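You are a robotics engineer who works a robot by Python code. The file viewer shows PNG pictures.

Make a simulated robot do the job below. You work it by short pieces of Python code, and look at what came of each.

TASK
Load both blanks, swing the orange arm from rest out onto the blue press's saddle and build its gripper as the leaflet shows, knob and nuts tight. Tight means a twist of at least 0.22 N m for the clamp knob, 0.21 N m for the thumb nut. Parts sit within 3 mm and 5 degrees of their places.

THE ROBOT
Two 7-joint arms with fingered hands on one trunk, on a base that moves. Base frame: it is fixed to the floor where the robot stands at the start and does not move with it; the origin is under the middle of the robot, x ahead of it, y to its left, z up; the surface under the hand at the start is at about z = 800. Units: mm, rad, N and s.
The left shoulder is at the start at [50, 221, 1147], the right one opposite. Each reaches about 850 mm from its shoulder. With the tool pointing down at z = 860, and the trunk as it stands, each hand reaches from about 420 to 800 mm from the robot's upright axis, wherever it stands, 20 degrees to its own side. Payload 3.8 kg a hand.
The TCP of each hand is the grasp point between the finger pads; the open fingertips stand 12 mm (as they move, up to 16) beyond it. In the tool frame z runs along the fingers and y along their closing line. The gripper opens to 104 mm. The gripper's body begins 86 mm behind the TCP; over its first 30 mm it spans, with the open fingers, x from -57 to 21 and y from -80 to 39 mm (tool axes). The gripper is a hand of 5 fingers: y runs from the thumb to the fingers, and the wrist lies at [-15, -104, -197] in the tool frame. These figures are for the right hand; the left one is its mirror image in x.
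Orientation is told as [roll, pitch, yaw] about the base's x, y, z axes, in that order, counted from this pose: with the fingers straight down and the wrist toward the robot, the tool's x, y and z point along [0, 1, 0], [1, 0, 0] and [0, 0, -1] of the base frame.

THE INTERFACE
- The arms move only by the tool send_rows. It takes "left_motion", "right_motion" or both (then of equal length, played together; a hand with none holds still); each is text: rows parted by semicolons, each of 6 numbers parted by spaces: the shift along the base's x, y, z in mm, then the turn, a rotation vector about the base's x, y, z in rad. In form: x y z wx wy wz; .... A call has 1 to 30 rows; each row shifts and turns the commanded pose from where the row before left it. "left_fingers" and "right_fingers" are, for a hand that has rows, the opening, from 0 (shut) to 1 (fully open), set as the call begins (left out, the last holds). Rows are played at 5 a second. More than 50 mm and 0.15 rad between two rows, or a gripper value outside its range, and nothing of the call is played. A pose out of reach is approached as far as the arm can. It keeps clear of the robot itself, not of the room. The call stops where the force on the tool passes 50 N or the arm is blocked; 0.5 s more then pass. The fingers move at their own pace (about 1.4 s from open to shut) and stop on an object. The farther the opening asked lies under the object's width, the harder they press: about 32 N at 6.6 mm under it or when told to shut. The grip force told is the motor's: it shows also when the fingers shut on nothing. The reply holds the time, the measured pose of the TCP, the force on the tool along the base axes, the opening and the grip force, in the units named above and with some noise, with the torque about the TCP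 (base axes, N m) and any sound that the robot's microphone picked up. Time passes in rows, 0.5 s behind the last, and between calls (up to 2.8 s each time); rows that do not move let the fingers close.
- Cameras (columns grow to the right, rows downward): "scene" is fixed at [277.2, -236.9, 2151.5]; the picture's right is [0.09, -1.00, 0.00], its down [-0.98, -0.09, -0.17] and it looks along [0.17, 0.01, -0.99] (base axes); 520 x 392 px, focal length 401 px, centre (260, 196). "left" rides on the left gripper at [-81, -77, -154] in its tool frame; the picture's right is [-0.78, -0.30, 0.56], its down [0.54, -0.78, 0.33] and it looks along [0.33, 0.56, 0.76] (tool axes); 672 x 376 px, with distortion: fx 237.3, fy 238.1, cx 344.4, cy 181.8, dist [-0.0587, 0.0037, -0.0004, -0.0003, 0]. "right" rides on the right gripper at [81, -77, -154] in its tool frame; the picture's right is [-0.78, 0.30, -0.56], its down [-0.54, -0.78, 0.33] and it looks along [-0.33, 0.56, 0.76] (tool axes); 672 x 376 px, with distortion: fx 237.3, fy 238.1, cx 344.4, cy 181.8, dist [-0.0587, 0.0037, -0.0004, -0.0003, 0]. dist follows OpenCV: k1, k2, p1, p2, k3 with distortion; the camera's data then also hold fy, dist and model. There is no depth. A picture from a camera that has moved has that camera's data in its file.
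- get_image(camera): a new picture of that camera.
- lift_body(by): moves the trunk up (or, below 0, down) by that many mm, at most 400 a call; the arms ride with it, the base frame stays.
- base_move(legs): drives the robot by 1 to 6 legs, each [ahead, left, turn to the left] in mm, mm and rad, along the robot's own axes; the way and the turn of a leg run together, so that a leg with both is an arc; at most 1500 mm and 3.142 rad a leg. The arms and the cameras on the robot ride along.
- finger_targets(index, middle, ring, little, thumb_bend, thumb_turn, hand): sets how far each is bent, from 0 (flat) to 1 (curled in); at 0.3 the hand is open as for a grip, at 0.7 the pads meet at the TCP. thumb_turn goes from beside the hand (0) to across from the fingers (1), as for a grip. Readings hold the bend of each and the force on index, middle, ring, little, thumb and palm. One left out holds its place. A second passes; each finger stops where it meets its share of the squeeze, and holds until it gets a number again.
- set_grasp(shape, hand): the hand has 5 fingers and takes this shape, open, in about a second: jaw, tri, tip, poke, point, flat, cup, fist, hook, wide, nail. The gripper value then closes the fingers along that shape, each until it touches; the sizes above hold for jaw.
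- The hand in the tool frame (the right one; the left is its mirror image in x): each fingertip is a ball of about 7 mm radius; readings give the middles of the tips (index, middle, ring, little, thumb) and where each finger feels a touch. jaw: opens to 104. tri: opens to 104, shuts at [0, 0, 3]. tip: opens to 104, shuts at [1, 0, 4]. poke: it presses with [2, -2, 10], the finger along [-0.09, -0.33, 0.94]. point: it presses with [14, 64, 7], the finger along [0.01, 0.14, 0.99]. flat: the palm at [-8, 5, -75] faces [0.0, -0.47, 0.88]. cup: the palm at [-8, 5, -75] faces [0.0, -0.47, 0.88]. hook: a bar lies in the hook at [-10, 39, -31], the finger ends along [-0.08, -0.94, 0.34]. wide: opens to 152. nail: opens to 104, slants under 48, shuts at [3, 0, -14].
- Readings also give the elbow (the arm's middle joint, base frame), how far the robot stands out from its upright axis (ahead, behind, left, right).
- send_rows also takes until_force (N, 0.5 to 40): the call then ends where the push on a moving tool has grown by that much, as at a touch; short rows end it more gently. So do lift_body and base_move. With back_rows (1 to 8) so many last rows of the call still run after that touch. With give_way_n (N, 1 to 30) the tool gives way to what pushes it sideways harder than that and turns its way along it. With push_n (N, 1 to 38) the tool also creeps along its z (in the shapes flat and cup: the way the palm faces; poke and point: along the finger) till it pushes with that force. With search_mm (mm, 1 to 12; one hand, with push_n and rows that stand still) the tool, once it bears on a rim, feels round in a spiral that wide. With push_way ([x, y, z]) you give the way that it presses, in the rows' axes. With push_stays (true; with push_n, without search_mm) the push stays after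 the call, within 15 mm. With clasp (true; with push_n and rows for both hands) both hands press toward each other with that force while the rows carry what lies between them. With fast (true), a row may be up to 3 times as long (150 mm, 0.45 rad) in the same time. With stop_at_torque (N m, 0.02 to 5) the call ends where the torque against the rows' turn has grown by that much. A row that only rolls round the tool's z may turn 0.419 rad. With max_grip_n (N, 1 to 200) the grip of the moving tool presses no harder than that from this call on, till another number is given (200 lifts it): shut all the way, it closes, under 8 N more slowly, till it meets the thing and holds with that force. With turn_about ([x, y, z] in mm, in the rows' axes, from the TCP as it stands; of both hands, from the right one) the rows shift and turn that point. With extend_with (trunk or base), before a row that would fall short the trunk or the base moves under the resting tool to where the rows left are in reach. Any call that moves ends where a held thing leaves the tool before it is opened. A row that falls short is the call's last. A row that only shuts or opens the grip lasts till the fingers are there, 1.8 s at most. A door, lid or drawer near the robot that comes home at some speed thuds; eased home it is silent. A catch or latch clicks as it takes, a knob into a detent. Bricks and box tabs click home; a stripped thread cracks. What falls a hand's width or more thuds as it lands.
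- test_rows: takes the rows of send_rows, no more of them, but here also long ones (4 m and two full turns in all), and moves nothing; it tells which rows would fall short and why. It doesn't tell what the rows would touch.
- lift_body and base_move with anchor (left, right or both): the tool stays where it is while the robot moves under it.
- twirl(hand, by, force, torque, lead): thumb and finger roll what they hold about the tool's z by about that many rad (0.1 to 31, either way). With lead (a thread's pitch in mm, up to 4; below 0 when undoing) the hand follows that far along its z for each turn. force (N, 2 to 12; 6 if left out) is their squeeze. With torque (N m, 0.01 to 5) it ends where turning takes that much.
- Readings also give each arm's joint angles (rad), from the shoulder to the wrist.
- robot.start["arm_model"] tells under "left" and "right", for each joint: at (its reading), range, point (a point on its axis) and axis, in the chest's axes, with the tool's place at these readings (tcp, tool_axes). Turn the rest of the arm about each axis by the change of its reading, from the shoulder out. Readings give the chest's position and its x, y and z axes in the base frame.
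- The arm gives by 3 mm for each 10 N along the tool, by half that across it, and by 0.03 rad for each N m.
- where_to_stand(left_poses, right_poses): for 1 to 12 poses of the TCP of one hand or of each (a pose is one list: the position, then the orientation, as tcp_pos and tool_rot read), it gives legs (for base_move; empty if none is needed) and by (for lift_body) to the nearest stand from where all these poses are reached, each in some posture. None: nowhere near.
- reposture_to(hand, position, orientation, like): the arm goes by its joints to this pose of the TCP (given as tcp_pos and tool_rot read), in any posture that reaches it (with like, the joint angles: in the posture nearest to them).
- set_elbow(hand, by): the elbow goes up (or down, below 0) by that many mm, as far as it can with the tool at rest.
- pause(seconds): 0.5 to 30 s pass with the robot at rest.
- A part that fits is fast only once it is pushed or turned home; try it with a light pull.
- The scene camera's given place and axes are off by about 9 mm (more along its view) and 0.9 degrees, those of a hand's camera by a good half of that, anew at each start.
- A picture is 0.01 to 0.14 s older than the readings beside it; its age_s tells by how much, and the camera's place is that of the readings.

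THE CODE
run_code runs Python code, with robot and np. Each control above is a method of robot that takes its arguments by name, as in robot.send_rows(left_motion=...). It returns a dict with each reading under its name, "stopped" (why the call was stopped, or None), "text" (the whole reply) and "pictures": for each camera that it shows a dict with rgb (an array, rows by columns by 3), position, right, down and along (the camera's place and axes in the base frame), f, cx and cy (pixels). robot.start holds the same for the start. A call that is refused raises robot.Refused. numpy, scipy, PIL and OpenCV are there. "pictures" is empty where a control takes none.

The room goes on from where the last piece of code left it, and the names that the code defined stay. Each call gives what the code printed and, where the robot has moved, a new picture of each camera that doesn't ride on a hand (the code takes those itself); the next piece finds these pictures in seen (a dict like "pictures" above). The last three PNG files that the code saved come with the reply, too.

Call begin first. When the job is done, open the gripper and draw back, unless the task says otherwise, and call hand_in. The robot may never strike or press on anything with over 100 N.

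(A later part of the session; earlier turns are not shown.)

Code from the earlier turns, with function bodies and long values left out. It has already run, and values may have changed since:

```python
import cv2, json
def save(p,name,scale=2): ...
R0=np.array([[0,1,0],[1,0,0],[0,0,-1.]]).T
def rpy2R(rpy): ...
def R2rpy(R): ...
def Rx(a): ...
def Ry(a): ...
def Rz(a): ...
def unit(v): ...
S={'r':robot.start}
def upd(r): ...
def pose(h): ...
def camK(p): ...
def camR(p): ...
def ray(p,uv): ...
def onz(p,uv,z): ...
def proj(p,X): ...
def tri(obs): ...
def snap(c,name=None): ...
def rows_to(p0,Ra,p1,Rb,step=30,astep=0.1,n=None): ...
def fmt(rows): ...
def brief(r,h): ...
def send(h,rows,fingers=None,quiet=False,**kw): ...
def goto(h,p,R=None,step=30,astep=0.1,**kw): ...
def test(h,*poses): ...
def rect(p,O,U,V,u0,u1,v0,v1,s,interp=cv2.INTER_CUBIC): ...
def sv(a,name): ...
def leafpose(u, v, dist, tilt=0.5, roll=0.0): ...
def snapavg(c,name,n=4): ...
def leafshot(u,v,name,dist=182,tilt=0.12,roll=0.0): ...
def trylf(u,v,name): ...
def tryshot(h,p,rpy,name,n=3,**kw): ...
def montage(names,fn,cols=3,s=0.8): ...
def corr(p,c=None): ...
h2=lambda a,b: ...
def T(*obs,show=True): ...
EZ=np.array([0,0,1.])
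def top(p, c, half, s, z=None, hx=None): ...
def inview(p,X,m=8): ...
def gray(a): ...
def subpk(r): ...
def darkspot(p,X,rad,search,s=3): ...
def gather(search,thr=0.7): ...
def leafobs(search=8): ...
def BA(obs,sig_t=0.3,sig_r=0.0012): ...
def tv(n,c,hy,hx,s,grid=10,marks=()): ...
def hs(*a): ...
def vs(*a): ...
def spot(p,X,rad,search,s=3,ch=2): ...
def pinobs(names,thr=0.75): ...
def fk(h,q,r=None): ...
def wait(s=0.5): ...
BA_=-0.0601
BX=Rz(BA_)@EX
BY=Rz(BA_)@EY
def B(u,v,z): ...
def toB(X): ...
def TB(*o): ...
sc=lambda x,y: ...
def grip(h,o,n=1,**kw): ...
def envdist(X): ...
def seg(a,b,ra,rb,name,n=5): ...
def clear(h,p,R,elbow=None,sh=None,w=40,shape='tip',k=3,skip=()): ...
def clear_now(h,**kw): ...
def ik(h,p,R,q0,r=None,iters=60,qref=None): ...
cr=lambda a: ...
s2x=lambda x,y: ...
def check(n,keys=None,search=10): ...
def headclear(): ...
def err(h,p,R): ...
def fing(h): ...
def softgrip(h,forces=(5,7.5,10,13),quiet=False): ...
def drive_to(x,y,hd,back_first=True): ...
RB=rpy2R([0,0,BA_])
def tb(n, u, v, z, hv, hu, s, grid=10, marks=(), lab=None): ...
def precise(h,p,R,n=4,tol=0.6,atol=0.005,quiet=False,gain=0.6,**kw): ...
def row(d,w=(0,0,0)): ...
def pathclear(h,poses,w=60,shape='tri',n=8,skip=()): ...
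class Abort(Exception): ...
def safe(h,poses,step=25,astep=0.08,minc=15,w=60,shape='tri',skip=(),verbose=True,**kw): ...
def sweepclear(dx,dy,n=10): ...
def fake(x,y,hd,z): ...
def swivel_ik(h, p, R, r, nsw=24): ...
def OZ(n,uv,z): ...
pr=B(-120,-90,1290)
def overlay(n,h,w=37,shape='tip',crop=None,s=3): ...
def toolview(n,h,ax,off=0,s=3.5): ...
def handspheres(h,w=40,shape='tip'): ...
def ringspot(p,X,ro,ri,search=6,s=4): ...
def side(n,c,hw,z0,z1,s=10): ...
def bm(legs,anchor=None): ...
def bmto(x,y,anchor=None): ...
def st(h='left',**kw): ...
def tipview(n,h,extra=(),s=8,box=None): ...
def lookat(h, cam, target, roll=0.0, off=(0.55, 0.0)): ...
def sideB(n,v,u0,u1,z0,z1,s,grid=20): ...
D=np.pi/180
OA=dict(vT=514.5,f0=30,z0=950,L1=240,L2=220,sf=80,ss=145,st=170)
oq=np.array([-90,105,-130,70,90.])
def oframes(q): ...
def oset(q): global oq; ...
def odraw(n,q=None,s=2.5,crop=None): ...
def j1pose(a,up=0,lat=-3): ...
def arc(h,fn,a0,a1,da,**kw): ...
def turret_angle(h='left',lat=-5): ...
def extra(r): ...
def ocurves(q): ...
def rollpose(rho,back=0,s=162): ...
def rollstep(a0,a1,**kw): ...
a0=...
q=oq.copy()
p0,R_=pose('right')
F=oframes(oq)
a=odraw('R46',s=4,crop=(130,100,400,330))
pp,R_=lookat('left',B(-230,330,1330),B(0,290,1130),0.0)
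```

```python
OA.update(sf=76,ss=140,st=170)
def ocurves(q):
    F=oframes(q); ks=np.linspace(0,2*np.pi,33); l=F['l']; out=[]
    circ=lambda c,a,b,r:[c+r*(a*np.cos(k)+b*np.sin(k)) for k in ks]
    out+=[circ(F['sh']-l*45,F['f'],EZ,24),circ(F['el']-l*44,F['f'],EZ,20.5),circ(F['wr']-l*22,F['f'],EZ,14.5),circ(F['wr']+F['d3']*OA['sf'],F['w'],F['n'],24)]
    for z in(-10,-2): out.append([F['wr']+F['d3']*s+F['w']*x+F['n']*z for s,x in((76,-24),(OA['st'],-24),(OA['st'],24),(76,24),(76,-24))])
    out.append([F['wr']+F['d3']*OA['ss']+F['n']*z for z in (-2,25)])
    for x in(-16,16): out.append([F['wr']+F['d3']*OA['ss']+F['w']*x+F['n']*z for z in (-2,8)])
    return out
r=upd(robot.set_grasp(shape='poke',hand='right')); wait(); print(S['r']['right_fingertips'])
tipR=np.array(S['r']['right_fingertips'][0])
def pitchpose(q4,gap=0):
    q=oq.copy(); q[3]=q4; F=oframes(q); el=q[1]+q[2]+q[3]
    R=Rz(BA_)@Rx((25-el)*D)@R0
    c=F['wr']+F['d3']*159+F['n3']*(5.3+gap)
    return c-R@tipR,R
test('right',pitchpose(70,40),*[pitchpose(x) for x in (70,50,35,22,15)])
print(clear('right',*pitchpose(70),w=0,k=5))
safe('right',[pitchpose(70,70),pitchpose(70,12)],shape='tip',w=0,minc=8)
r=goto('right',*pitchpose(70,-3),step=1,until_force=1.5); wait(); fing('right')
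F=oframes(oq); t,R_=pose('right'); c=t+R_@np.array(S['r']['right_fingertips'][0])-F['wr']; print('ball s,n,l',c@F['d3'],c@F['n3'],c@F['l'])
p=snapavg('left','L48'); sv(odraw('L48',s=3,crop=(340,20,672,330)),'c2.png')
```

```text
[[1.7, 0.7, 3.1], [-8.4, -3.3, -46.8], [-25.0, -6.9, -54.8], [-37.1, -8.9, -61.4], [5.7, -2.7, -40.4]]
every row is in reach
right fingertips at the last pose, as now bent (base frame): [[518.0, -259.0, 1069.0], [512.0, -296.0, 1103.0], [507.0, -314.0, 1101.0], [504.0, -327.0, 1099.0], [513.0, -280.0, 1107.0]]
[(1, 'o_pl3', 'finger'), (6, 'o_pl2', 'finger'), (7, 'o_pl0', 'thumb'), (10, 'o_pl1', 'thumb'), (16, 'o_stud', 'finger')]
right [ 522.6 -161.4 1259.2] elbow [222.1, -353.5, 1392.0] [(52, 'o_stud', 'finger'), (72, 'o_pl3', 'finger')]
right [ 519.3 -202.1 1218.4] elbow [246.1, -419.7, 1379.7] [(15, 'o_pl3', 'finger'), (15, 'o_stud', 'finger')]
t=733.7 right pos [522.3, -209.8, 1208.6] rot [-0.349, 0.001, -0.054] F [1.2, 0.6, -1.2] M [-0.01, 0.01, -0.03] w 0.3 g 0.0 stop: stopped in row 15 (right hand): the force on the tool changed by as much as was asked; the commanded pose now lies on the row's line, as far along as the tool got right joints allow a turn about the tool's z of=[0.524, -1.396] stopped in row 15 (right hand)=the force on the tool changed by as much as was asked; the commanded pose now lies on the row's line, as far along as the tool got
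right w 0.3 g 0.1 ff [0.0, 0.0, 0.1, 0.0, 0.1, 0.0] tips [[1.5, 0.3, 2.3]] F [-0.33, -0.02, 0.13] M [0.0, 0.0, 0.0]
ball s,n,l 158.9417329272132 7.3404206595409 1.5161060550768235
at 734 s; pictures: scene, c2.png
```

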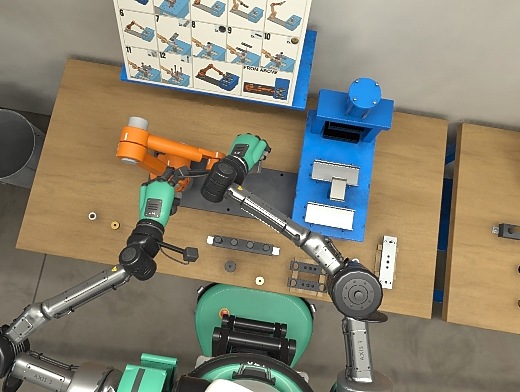

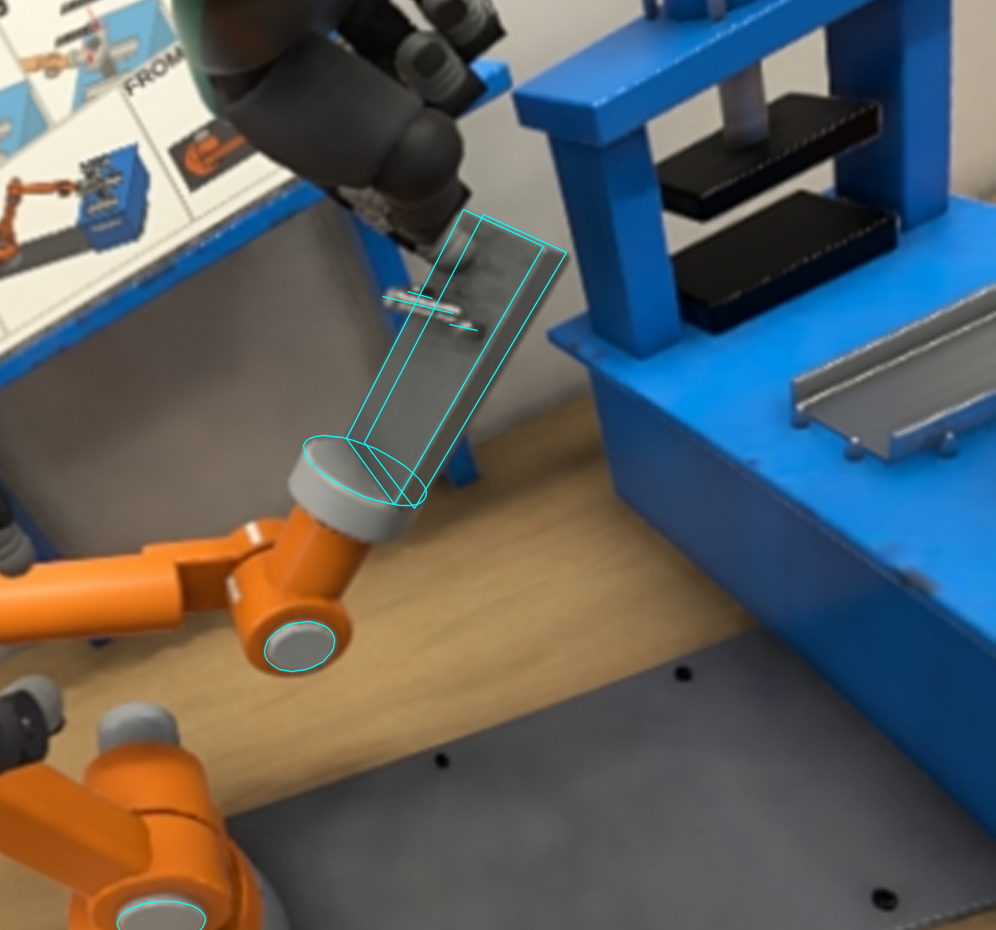

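```python
a4=70
goto('right',*pitchpose(70,0),step=1,quiet=True)
def pstep(da):
    global a4
    r=arc('right',pitchpose,a4,a4-da,1.0,until_force=8); a4-=da; s=r['stopped']; ex=extra(r); r=wait(0.6)
    q=oq.copy(); q[3]=a4; F=oframes(q); t,R_=pose('right'); c=t+R_@np.array(r['right_fingertips'][0])-F['wr']
    f=np.array([F['d3'],F['l'],F['n3']])@r['right_mean force']; print(a4,'F(d3,l,n3)',f,'ball s,l,n',np.array([F['d3'],F['l'],F['n3']])@c,s,ex); return f,s
for da in (3,4,8):
    f,s=pstep(da)
    if s: break
q=oq.copy(); q[3]=a4
p=snapavg('left','L49'); sv(odraw('L49',q,s=3,crop=(340,20,672,330)),'c2.png')
```

```text
67 F(d3,l,n3) [-0.89  0.42  4.  ] ball s,l,n [160.18  -0.5    6.88] None {}
63 F(d3,l,n3) [-0.35  1.15  4.11] ball s,l,n [159.75  -2.21   7.46] None {}
55 F(d3,l,n3) [ 0.41 -0.09  5.25] ball s,l,n [158.83  -9.43  12.87] None {}
at 742 s; pictures: scene, c2.png
```

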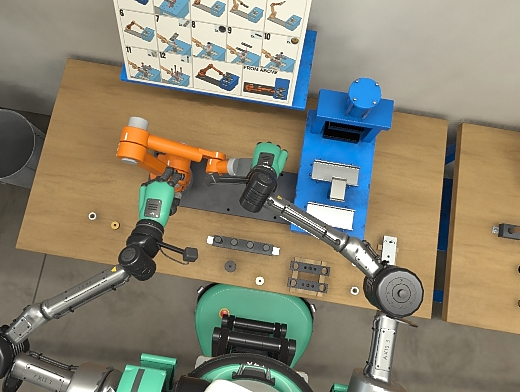

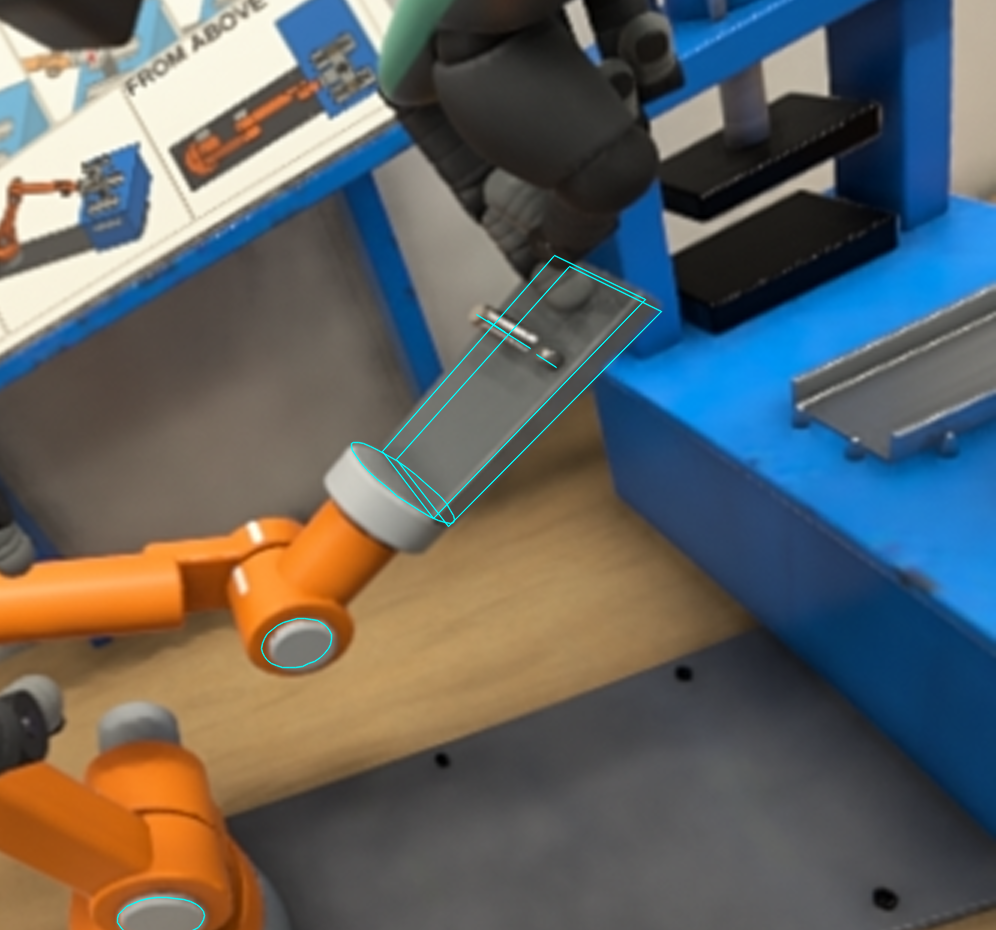

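```python
fing('right'); print(err('right',*pitchpose(a4))); st('right'); print(S['r']['text'])
```

```text
right w 0.3 g 0.0 ff [5.0, 0.0, 0.1, 0.0, 0.0, 0.1] tips [[4.0, -8.4, -1.0]] F [0.05, 2.27, 4.75] M [0.01, 0.01, -0.04] right_touch=[[-0.7, -8.4, 5.8], None, None, None, None]
(array([ 0.26, -1.28, -2.63]), array([0., 0., 0.]))
right [  -1.04  212.02 1178.8 ] elbowB [-246.9   -84.08 1344.5 ] q [1.67, 0.171, -1.517, 1.368, 1.005, -1.494, 1.182] [(8, 'o_pl0', 'thumb'), (8, 'o_pl3', 'finger'), (12, 'o_pl1', 'knuckle')] chest z 1319.4
time: 741.5
left_tcp_pos: [437.0, -37.4, 1219.9]
left_tool_rot: [-0.119, -0.485, 0.037]
left_force: [-0.2, 0.3, -0.8]
left_mean force: [-0.09, 0.25, 0.25]
left_moment: [-0.02, 0.04, 0.01]
left_width: 28.2
left_grasp_force: 0.0
left_shape: tri
left_bend: [0.59, 0.59, 0.95, 0.96, 0.59, 1.0]
left_finger forces: [0.0, 0.1, 0.1, 0.1, 0.1, 0.1]
left_fingertips: [[-8.6, 21.1, 4.1], [8.3, 21.5, 3.7], [25.1, -7.1, -55.5], [36.2, -7.9, -60.5], [0.1, -22.5, 2.7]]
left_joint angles: [1.574, 1.518, -1.47, 2.449, 0.632, -1.016, 1.316]
left_elbow: [49.1, 251.3, 1321.4]
right_tcp_pos: [518.4, -237.1, 1178.8]
right_tool_rot: [-0.09, -0.004, -0.062]
right_force: [0.0, 3.0, 3.8]
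right_mean force: [0.05, 2.27, 4.75]
right_moment: [0.01, 0.01, -0.04]
right_width: 0.3
right_grasp_force: 0.0
right_shape: poke
right_bend: [0.75, 0.93, 0.95, 0.96, 1.0, 1.0]
right_finger forces: [5.0, 0.0, 0.1, 0.0, 0.0, 0.1]
right_fingertips: [[4.0, -8.4, -1.0], [-8.4, -3.3, -46.8], [-25.0, -6.9, -54.8], [-37.1, -8.9, -61.4], [5.7, -2.7, -40.4]]
right_touch: [[-0.7, -8.4, 5.8], -, -, -, -]
right_joint angles: [1.67, 0.171, -1.517, 1.368, 1.005, -1.494, 1.182]
right_elbow: [255.2, -517.9, 1344.5]
trunk travel left (down, up): [-389.0, 67.0]
robot x, y, heading: [-40.3, -256.0, -0.054]
stands out: [597.0, 347.0, 578.0, 337.0]
chest position: [-65.7, -255.8, 1319.4]
chest axes: [[0.9985, -0.0524, -0.0128], [0.0524, 0.9986, -0.0005], [0.0128, -0.0001, 0.9999]]
at 742 s; pictures: none, as the robot has not moved
```

```python
goto('right',*pitchpose(a4,18),step=3,quiet=True); wait(1); fing('right')
safe('left',[(pose('left')[0]+BY*50-BX*30,pose('left')[1])],shape='tri',w=28)
def pitchpose(q4,gap=0):
    q=oq.copy(); q[3]=q4; F=oframes(q); el=q[1]+q[2]+q[3]
    R=Rz(BA_)@Rx((15-el)*D)@R0@Rx(-0.42)
    c=F['wr']+F['d3']*160+F['n3']*(5.3+gap)
    return c-R@np.array([1.7,0,3]),R
test('right',*[pitchpose(x) for x in (55,35,22,15)])
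a4=58
goto('right',*pitchpose(a4,12),step=3,astep=0.04,quiet=True); wait(); fing('right')
goto('right',*pitchpose(a4,0),step=1.5,quiet=True); wait(); fing('right')
for da in (4,6,8):
    f,s=pstep(da); print('   ',S['r']['right_fingertips'][0])
    if s: break
q=oq.copy(); q[3]=a4
p=snapavg('left','L50'); sv(odraw('L50',q,s=3,crop=(340,20,672,330)),'c2.png')
```

```text
right w 0.3 g 0.1 ff [0.0, 0.1, 0.0, 0.0, 0.1, 0.1] tips [[1.8, 0.1, 3.0]] F [0.17, 0.04, -0.15] M [0.0, -0.01, 0.02]
left [ 409.    14.3 1221.4] elbow [-30.1, 254.3, 1324.3] [(83, 'o_el', 'finger'), (92, 'o_up', 'finger')]
every row is in reach
right fingertips at the last pose, as now bent (base frame): [[518.0, -260.0, 1067.0], [494.0, -287.0, 1103.0], [486.0, -304.0, 1101.0], [481.0, -316.0, 1100.0], [497.0, -271.0, 1104.0]]
right w 0.3 g 0.0 ff [0.0, 0.0, 0.0, 0.0, 0.1, 0.1] tips [[1.8, 0.1, 3.0]] F [0.1, -0.39, -0.21] M [0.02, 0.0, 0.02]
right w 0.3 g 0.1 ff [0.0, 0.1, 0.0, 0.0, 0.0, 0.0] tips [[1.8, 0.1, 3.0]] F [-0.25, 0.06, 0.16] M [0.0, -0.01, -0.01]
54 F(d3,l,n3) [-0.07  0.72  3.95] ball s,l,n [161.95  -2.3    7.84] None {}
    [2.7, -0.8, 3.4]
48 F(d3,l,n3) [-1.39 -0.32  4.67] ball s,l,n [162.05  -2.5    8.79] None {}
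    [1.8, -0.6, 2.6]
40 F(d3,l,n3) [-0.44  1.36  4.83] ball s,l,n [161.16   0.21   8.36] None {}
    [1.9, 0.9, 2.9]
at 758 s; pictures: scene, c2.png
```

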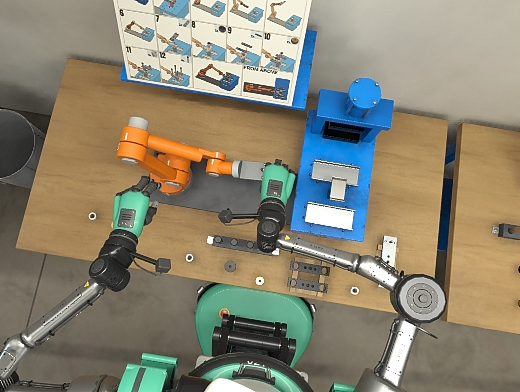

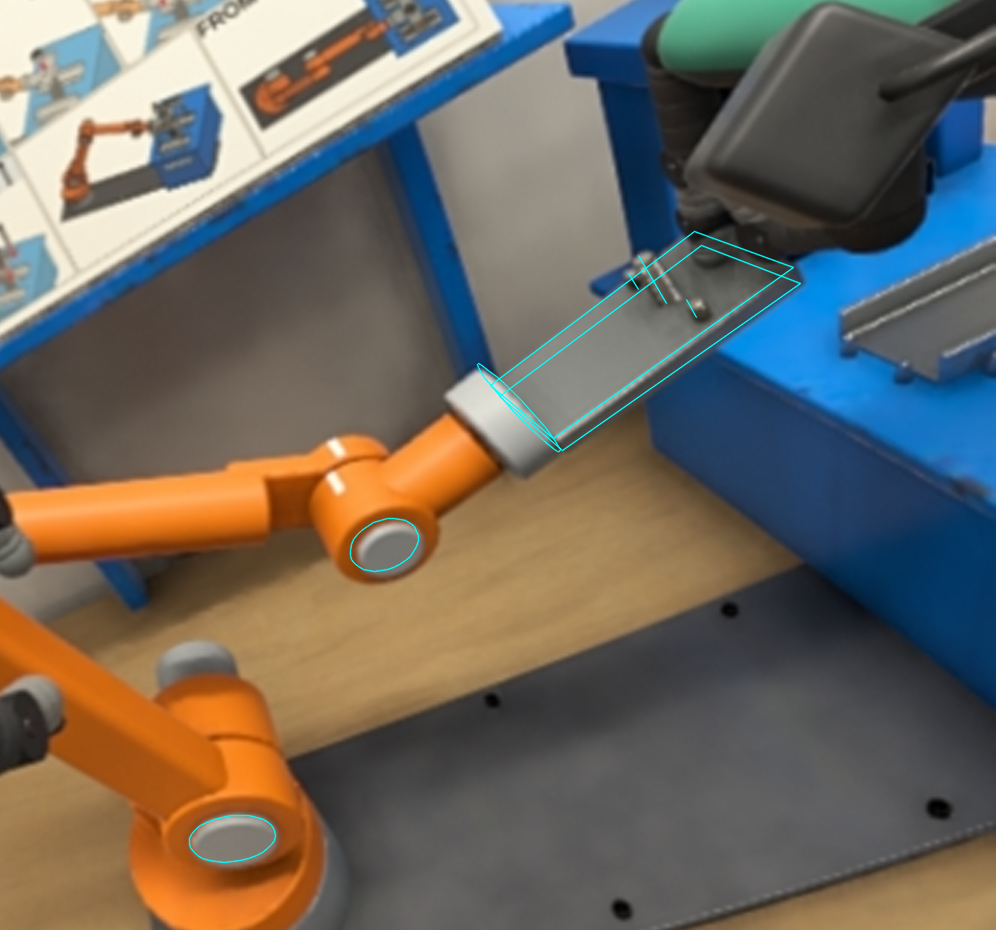

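```python
import inspect
for da in (6,5,3):
    f,s=pstep(da)
    if s or abs(f[2])>7: break
p=snapavg('left','L51'); sv(cv2.resize(p['rgb'],None,fx=2,fy=2,interpolation=cv2.INTER_CUBIC),'L51.png')
```

```text
34 F(d3,l,n3) [0.72 0.64 4.53] ball s,l,n [161.09  -2.61   8.02] None {}
29 F(d3,l,n3) [-0.33 -0.73  3.81] ball s,l,n [162.63   0.37   8.18] None {}
26 F(d3,l,n3) [-0.61  0.56  4.51] ball s,l,n [162.06   0.73   6.95] None {}
at 764 s; pictures: scene, L51.png
```

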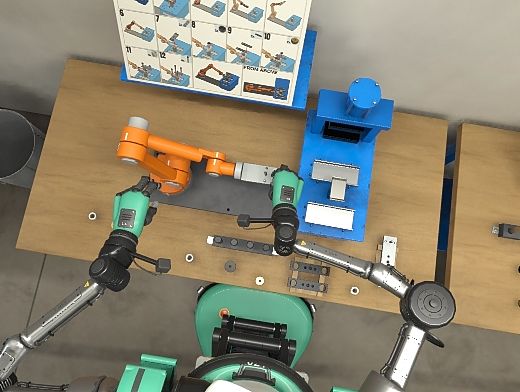

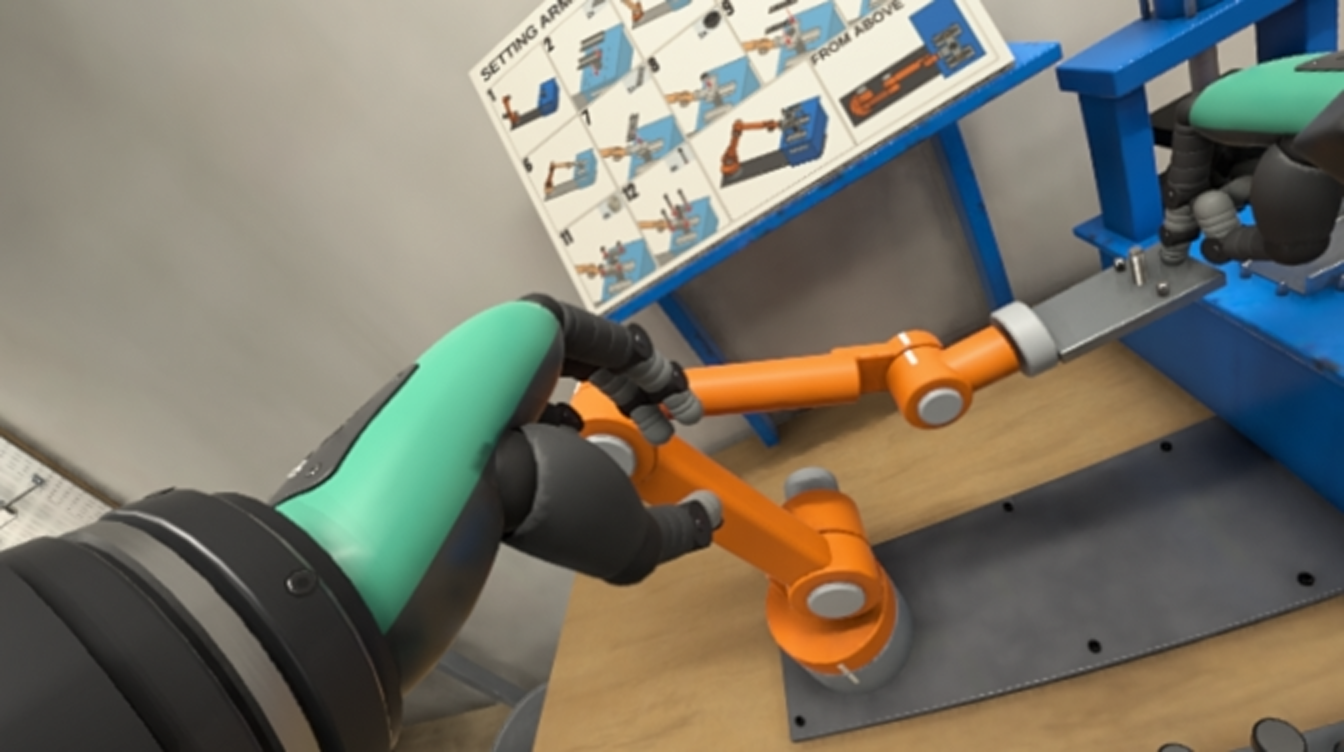

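```python
for da in (1.5,1.5,1.5,1.0):
    f,s=pstep(da)
    if s or abs(f[2])>6.5: break
p=snapavg('left','L52'); sv(cv2.resize(p['rgb'][100:260,380:640],None,fx=5,fy=5,interpolation=cv2.INTER_CUBIC),'L52.png')
```

```text
24.5 F(d3,l,n3) [0.01 0.33 4.78] ball s,l,n [161.53  -0.29   9.86] None {}
23.0 F(d3,l,n3) [ 0.18 -1.06  4.97] ball s,l,n [161.3   -0.42   9.41] None {}
21.5 F(d3,l,n3) [-0.59 -1.19  4.75] ball s,l,n [161.88   0.41   9.14] None {}
20.5 F(d3,l,n3) [-0.2  -0.15  4.55] ball s,l,n [161.14   1.67   6.7 ] None {}
at 770 s; pictures: scene, L52.png
```

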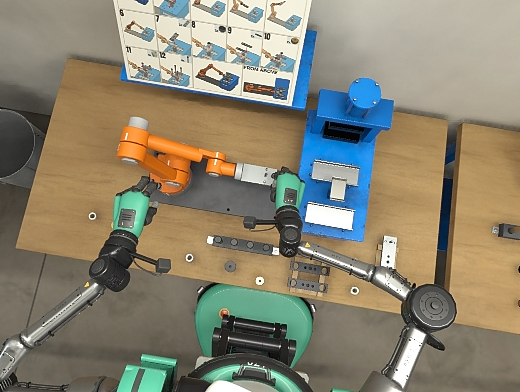

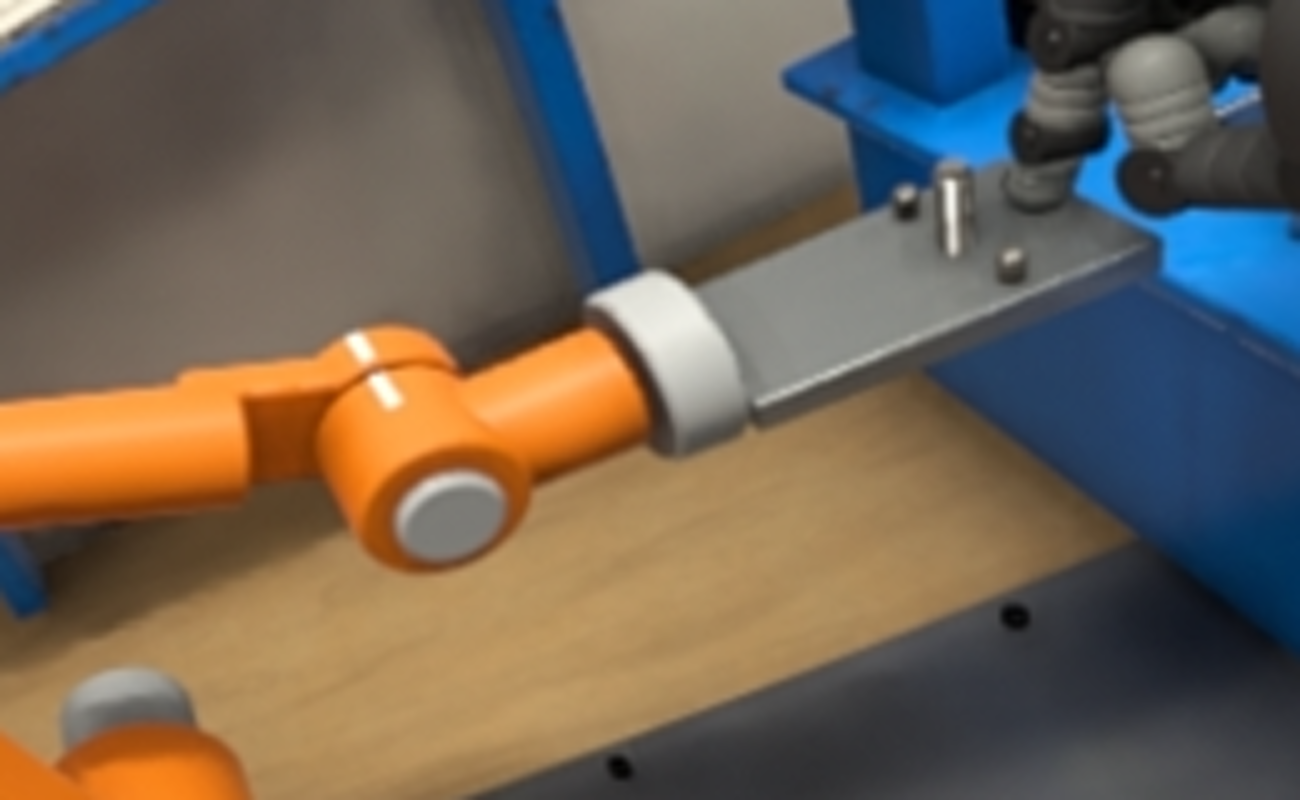

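```python
for da in (0.8,0.8):
    f,s=pstep(da)
    if s or abs(f[2])>6.5: break
p=snapavg('left','L53'); sv(cv2.resize(p['rgb'][100:260,380:640],None,fx=5,fy=5,interpolation=cv2.INTER_CUBIC),'L53.png')
```

```text
19.7 F(d3,l,n3) [ 0.14 -0.09  4.77] ball s,l,n [162.25   0.75   8.32] None {}
18.9 F(d3,l,n3) [ 0.19 -1.59  4.72] ball s,l,n [162.53   2.3    8.03] None {}
at 772 s; pictures: scene, L53.png
```

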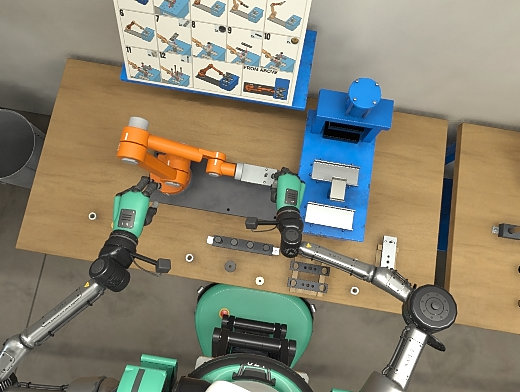

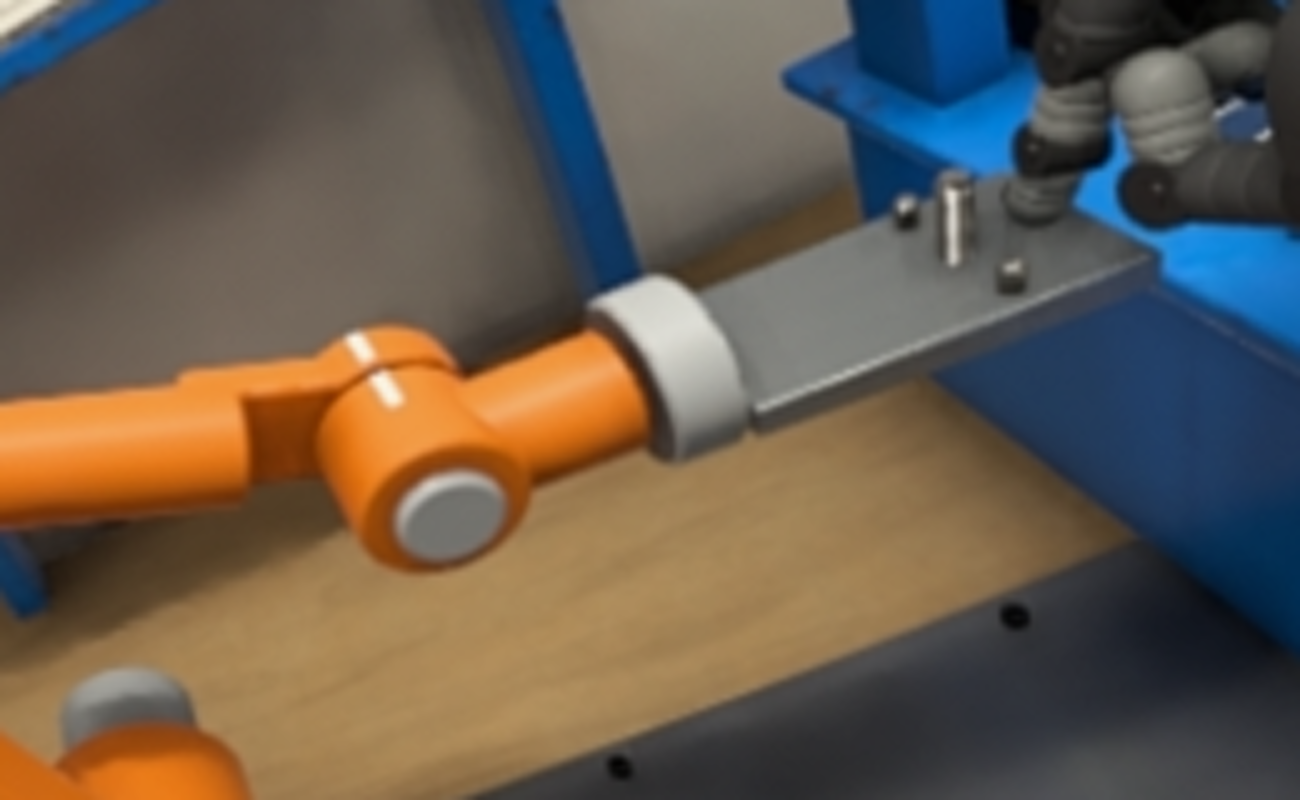

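```python
for da in (0.7,0.7):
    f,s=pstep(da)
    if s or abs(f[2])>6.3: break
p=snapavg('left','L54'); sv(cv2.resize(p['rgb'][100:260,380:640],None,fx=5,fy=5,interpolation=cv2.INTER_CUBIC),'L54.png')
```

```text
18.2 F(d3,l,n3) [-0.33 -1.36  4.81] ball s,l,n [161.11   1.71   7.68] None {}
17.5 F(d3,l,n3) [ 0.68 -2.22  7.74] ball s,l,n [162.12   2.69  11.5 ] None {}
at 775 s; pictures: scene, L54.png
```

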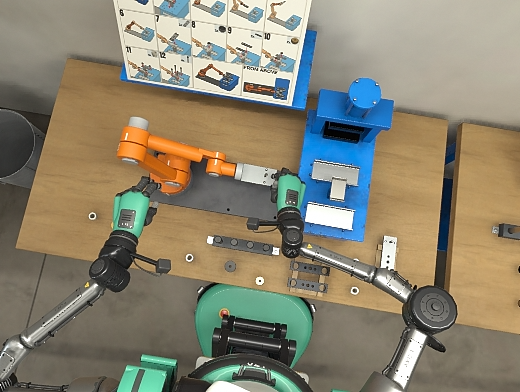

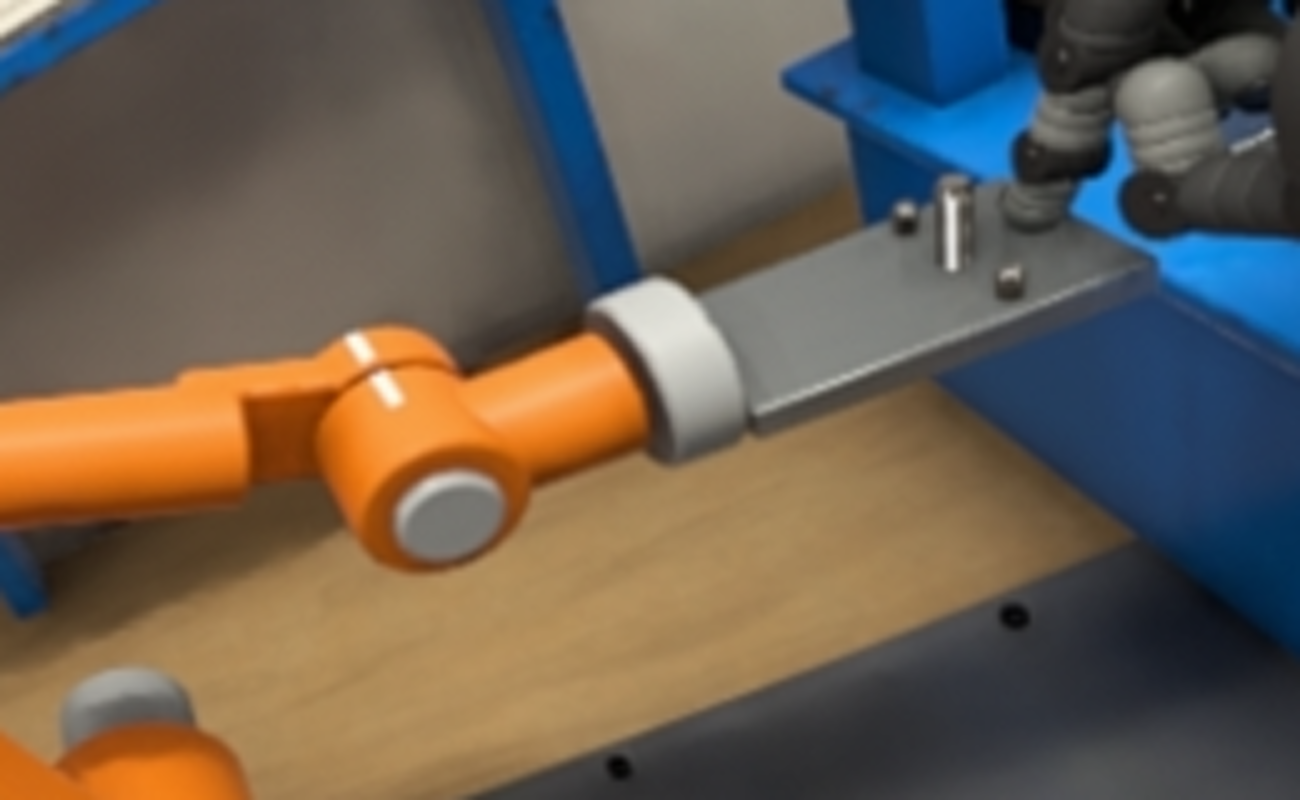

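```python
goto('right',*pitchpose(a4,30),step=10)
oset([0,105,-130,19.6,0])
p=snapavg('left','L55'); sv(odraw('L55',s=2),'L55.png')
print(S['r'].keys())
```

```text
t=775.6 right pos [517.3, -267.1, 1101.1] rot [0.422, -0.38, -0.227] F [0.6, 0.3, -0.5] M [-0.01, 0.04, 0.01] w 0.3 g 0.0 stop: None right joints allow a turn about the tool's z of=[1.92, -6.283]
dict_keys(['stopped', 'text', 'time', 'left_tcp_pos', 'left_tool_rot', 'left_force', 'left_moment', 'left_width', 'left_grasp_force', 'left_shape', 'left_bend', 'left_finger forces', 'left_fingertips', 'left_joint angles', 'left_elbow', 'right_tcp_pos', 'right_tool_rot', 'right_force', 'right_moment', 'right_width', 'right_grasp_force', 'right_shape', 'right_bend', 'right_finger forces', 'right_fingertips', 'right_joint angles', 'right_elbow', "right joints allow a turn about the tool's z of", 'trunk travel left (down, up)', 'robot x, y, heading', 'stands out', 'chest position', 'chest axes', 'pictures'])
at 776 s; pictures: scene, L55.png
```

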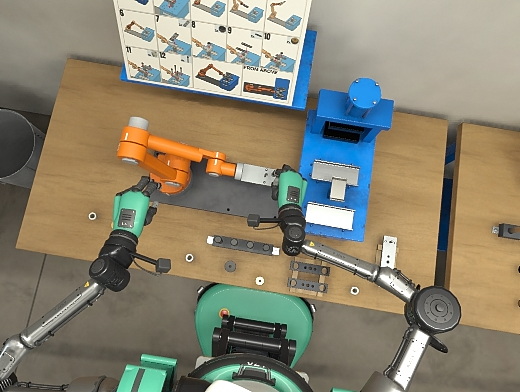

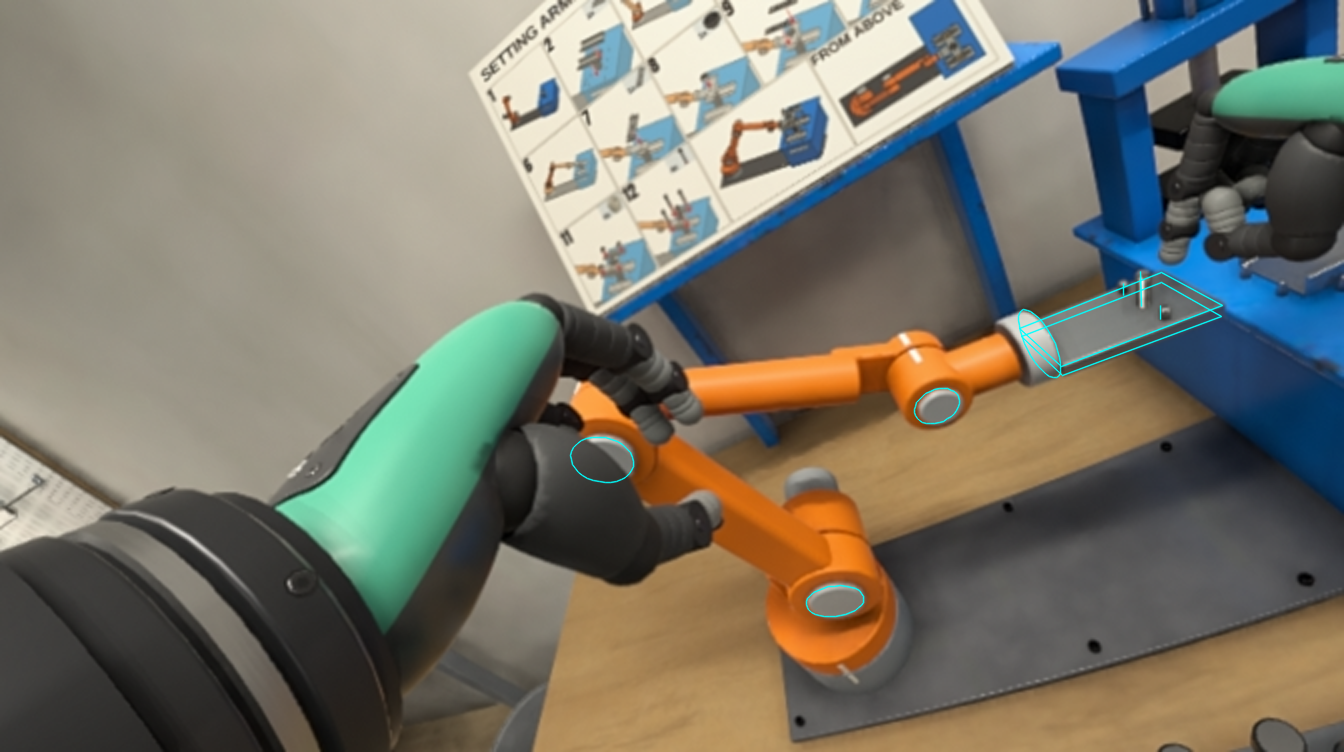

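```python
p,R=pose('right')
safe('right',[(p+np.array([-10,-10,50]),R),(B(-140,-40,1220),RB@Rx(0.0))],shape='tri',w=20)
def elpose(q3,back=0,r=145,phi=35,dl=0,dn=0):
    q=oq.copy(); q[2]=q3; F=oframes(q); c,s=np.cos(phi*D),np.sin(phi*D)
    z=c*F['l']-s*F['n2']; y=s*F['l']+c*F['n2']; R=np.array([np.cross(y,z),y,z]).T
    return F['el']+F['d2']*r+F['l']*(20+dl)+F['n2']*dn-z*(back-2),R
print(oframes(oq)['l'])
for q3 in(-130,-100,-72):
    p,R=elpose(q3); print(q3,p,R2rpy(R),clear('left',p,R,w=45,shape='tri',k=4,skip=('o_fore',)))
test('left',elpose(-130,90),elpose(-130),elpose(-110),elpose(-90),elpose(-72))
sv(np.hstack([robot.start['pictures']['scene']['rgb']]),'start_scene.png')
```

```text
right [ 507.3 -276.  1150.8] elbow [210.9, -638.1, 1303.3] [(58, 'o_stud', 'thumb'), (69, 'o_pl0', 'thumb')]
right [ 364.4 -480.4 1218.9] elbow [68.8, -751.5, 1357.1] [(171, 'saddle', 'finger'), (194, 'post', 'finger')]
[ 1.   -0.06  0.  ]
-130 [ 553.27  -35.16 1119.5 ] [ 0.68 -0.84 -0.6 ] [(41, 'o_wr', 'thumb'), (54, 'o_link', 'thumb'), (61, 'o_el', 'knuckle'), (61, 'o_up', 'thumb')]
-100 [ 552.45  -48.76 1193.32] [-0.15 -0.95  0.06] [(61, 'o_el', 'knuckle'), (63, 'o_wr', 'thumb'), (73, 'o_up', 'knuckle'), (74, 'o_link', 'thumb')]
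-72 [ 553.79  -26.48 1259.83] [-0.85 -0.76  0.6 ] [(61, 'o_el', 'knuckle'), (73, 'o_up', 'knuckle'), (115, 'shelf', 'finger'), (130, 'o_wr', 'thumb')]
every row is in reach
left fingertips at the last pose, as now bent (base frame): [[569.0, -27.0, 1277.0], [570.0, -12.0, 1268.0], [507.0, 11.0, 1268.0], [502.0, 22.0, 1264.0], [543.0, -37.0, 1243.0]]
at 779 s; pictures: scene, start_scene.png
```

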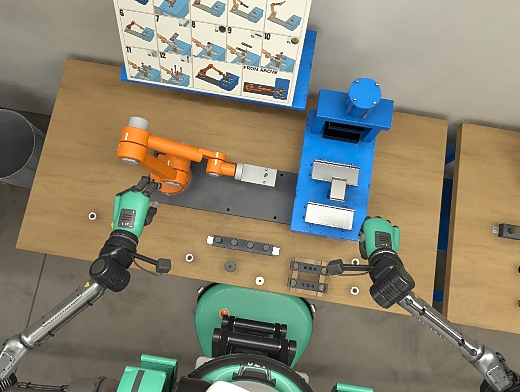

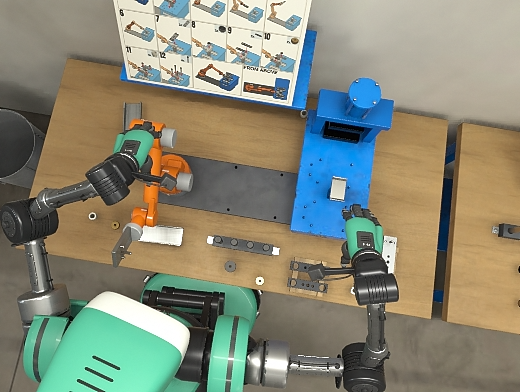

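```python
grip('left',0.8,n=4)
safe('left',[elpose(-130,110),elpose(-130,45)],w=85,minc=10)
pr=lookat('right',B(-150,60,1330),B(0,400,1180),roll=0.5); print(pr[0],R2rpy(pr[1]),clear('right',*pr,w=20,shape='tri'))
p=snapavg('left','L56'); sv(odraw('L56',s=2),'L56.png')
```

```text
Traceback (most recent call last):
  File "code110", line 3, in <module>
    safe('left',[elpose(-130,110),elpose(-130,45)],w=85,minc=10)
    ~~~~^^^^^^^^^^^^^^^^^^^^^^^^^^^^^^^^^^^^^^^^^^^^^^^^^^^^^^^^
  File "code51", line 9, in safe
    if 'every row' not in t: raise Abort(t)
                             ^^^^^^^^^^^^^^
Abort: left hand would fall short: row 1 (row 1: joint 4 at its end (1 is at the shoulder); short by 83.0 mm and 0.628 rad; another posture of the arm reaches the last pose; with extend_with the robot looks for a place from which the rows are in reach)
at 781 s; pictures: scene
```

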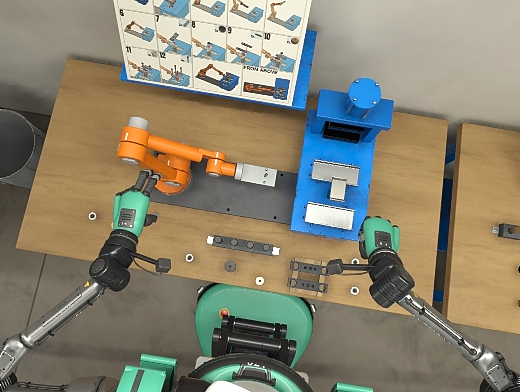

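```python
r=S['r']; print(r['left_joint angles'],r['left_elbow'],r['chest position'],r['chest axes'],r['robot x, y, heading'])
print([j['range'] for j in robot.start['arm_model']['left']['joints']] if 'joints' in robot.start['arm_model']['left'] else robot.start['arm_model']['left'])
for phi in (35,50,65):
    for back in (110,80,45):
        print(phi,back,end=' '); 
        p0,Ra=pose('left'); rows=rows_to(p0,Ra,*elpose(-130,back,phi=phi),n=1)
        print(robot.test_rows(left_motion=fmt(rows))['text'].split('\n')[0][:160])
```

```text
[1.576, 1.772, -1.487, 2.501, 0.71, -0.843, 1.189] [-28.9, 254.7, 1326.8] [-64.8, -256.9, 1324.2] [[0.9986, -0.0525, -0.0117], [0.0525, 0.9986, 0.0], [0.0117, -0.0006, 0.9999]] [-40.3, -256.0, -0.054]
{'at': [1.99229, 0.29182, -0.9704, 1.51983, 1.15646, -2.0101, 1.02782], 'range': [[-1.15192, 2.96706], [-0.40143, 2.56563], [-2.56563, 2.56563], [0.03491, 2.51327], [-2.86234, 2.86234], [-2.00713, 2.00713], [-3.00197, 3.00197]], 'point': [[39.7, 152.2, 0.2], [39.7, 221.2, 0.2], [116.3, 246.4, 34.6], [294.4, 281.9, 132.8], [323.4, 210.3, 209.8], [330.0, 37.5, 350.7], [369.0, 37.5, 311.9]], 'axis': [[0.0, -1.0, 0.0001], [-0.4094, 0.0001, 0.9124], [-0.8738, -0.2877, -0.3921], [0.4861, -0.5411, -0.6862], [-0.0297, 0.7745, -0.6318], [-0.6038, -0.5177, -0.6062], [-0.7083, -0.0004, 0.7059]], 'slides': [False, False, False, False, False, False, False], 'tcp': [461.2, 22.6, 170.1], 'tool_axes': [[-0.0011, 1.0, -0.0005], [0.99, 0.0011, 0.1409], [0.1409, -0.0003, -0.99]]}
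35 110 left hand would fall short: row 1 (row 1: joint 4 at its end (1 is at the shoulder); short by 83.0 mm and 0.628 rad; another posture of the arm reaches the last
35 80 every row is in reach
35 45 every row is in reach
50 110 every row is in reach
50 80 every row is in reach
50 45 every row is in reach
65 110 every row is in reach
65 80 every row is in reach
65 45 every row is in reach
at 781 s; pictures: scene
```

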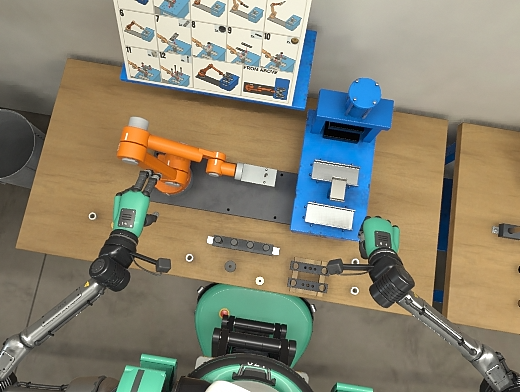

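```python
PHI=48
test('left',elpose(-130,70,phi=PHI),elpose(-130,phi=PHI),elpose(-110,phi=PHI),elpose(-90,phi=PHI),elpose(-72,phi=PHI))
safe('left',[elpose(-130,70,phi=PHI),elpose(-130,25,phi=PHI)],w=85,minc=5)
pr=lookat('right',B(-150,60,1330),B(0,400,1180),roll=0.5); print(pr[0],R2rpy(pr[1]),clear('right',*pr,w=20,shape='tri'))
print(S['r']['left_joint angles'])
p=snapavg('left','L56'); sv(odraw('L56',s=2),'L56.png')
```

```text
every row is in reach
left fingertips at the last pose, as now bent (base frame): [[593.0, -21.0, 1290.0], [594.0, -6.0, 1280.0], [514.0, 16.0, 1277.0], [510.0, 27.0, 1274.0], [517.0, -45.0, 1230.0]]
left [ 505.   -54.6 1166.6] elbow [125.2, 219.7, 1294.9] [(66, 'o_fore', 'finger'), (71, 'o_wr', 'thumb')]
left [ 535.4  -39.6 1137.5] elbow [135.6, 211.0, 1292.9] [(26, 'o_fore', 'knuckle'), (53, 'o_wr', 'thumb')]
[ 507.36 -297.44 1241.34] [ 0.55 -0.67  0.44] [(119, 'shelf', 'knuckle'), (133, 'cyl', 'knuckle'), (140, 'o_stud', 'thumb')]
[1.388, 1.169, -1.696, 2.119, -0.148, -1.031, 1.279]
at 784 s; pictures: scene, L56.png
```

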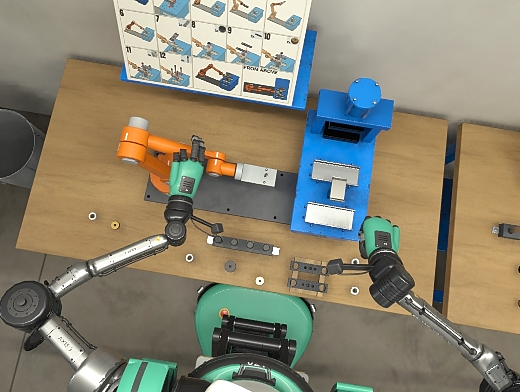

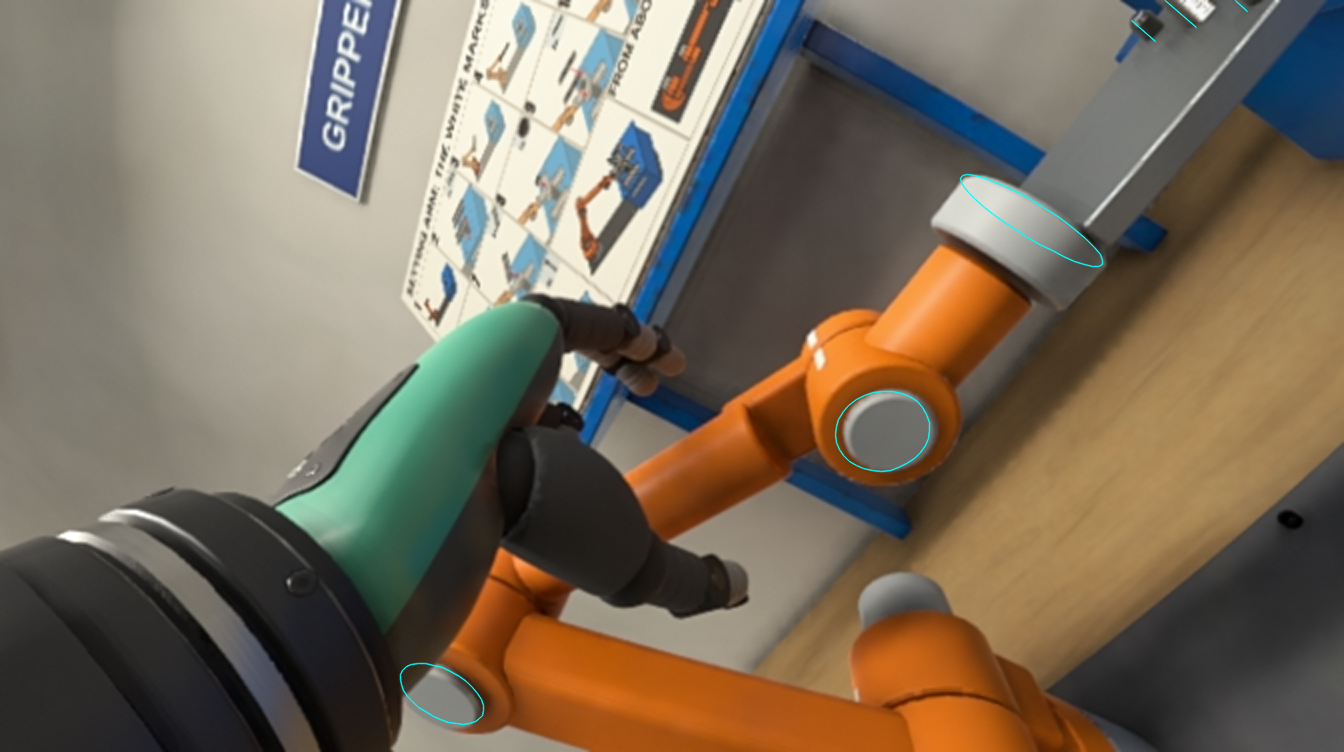

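```python
F=oframes(oq)
def sil(name,px):
    p=corr(name); o,d=ray(p,np.array(px)/2.-0.25)
    # line in the (l,n2) plane
    o2=np.array([(o-F['el'])@F['l'],(o-F['el'])@F['n2']]); d2=unit(np.array([d@F['l'],d@F['n2']])); nrm=np.array([-d2[1],d2[0]])
    if nrm[1]<0: nrm=-nrm
    return nrm,nrm@o2
A=[];b=[]
for name,px,sg in [('L56',(680,438),1),('L56',(720,510),-1),('L55',(780,359),1),('L55',(780,407),-1)]:
    n_,c_=sil(name,px); A.append([n_[0],n_[1],sg]); b.append(c_); print(n_,c_)
x=np.linalg.lstsq(np.array(A),np.array(b),rcond=None); print(x[0],np.array(A)@x[0]-b)
```

```text
[0.33 0.94] 25.589131394515505
[0.5  0.87] -7.839949556693416
[0.55 0.83] 28.973877475920336
[0.63 0.77] -4.425860969120283
[19.02  1.14 17.84] [-0.33  0.5   0.33 -0.51]
at 784 s; pictures: none, as the robot has not moved
```

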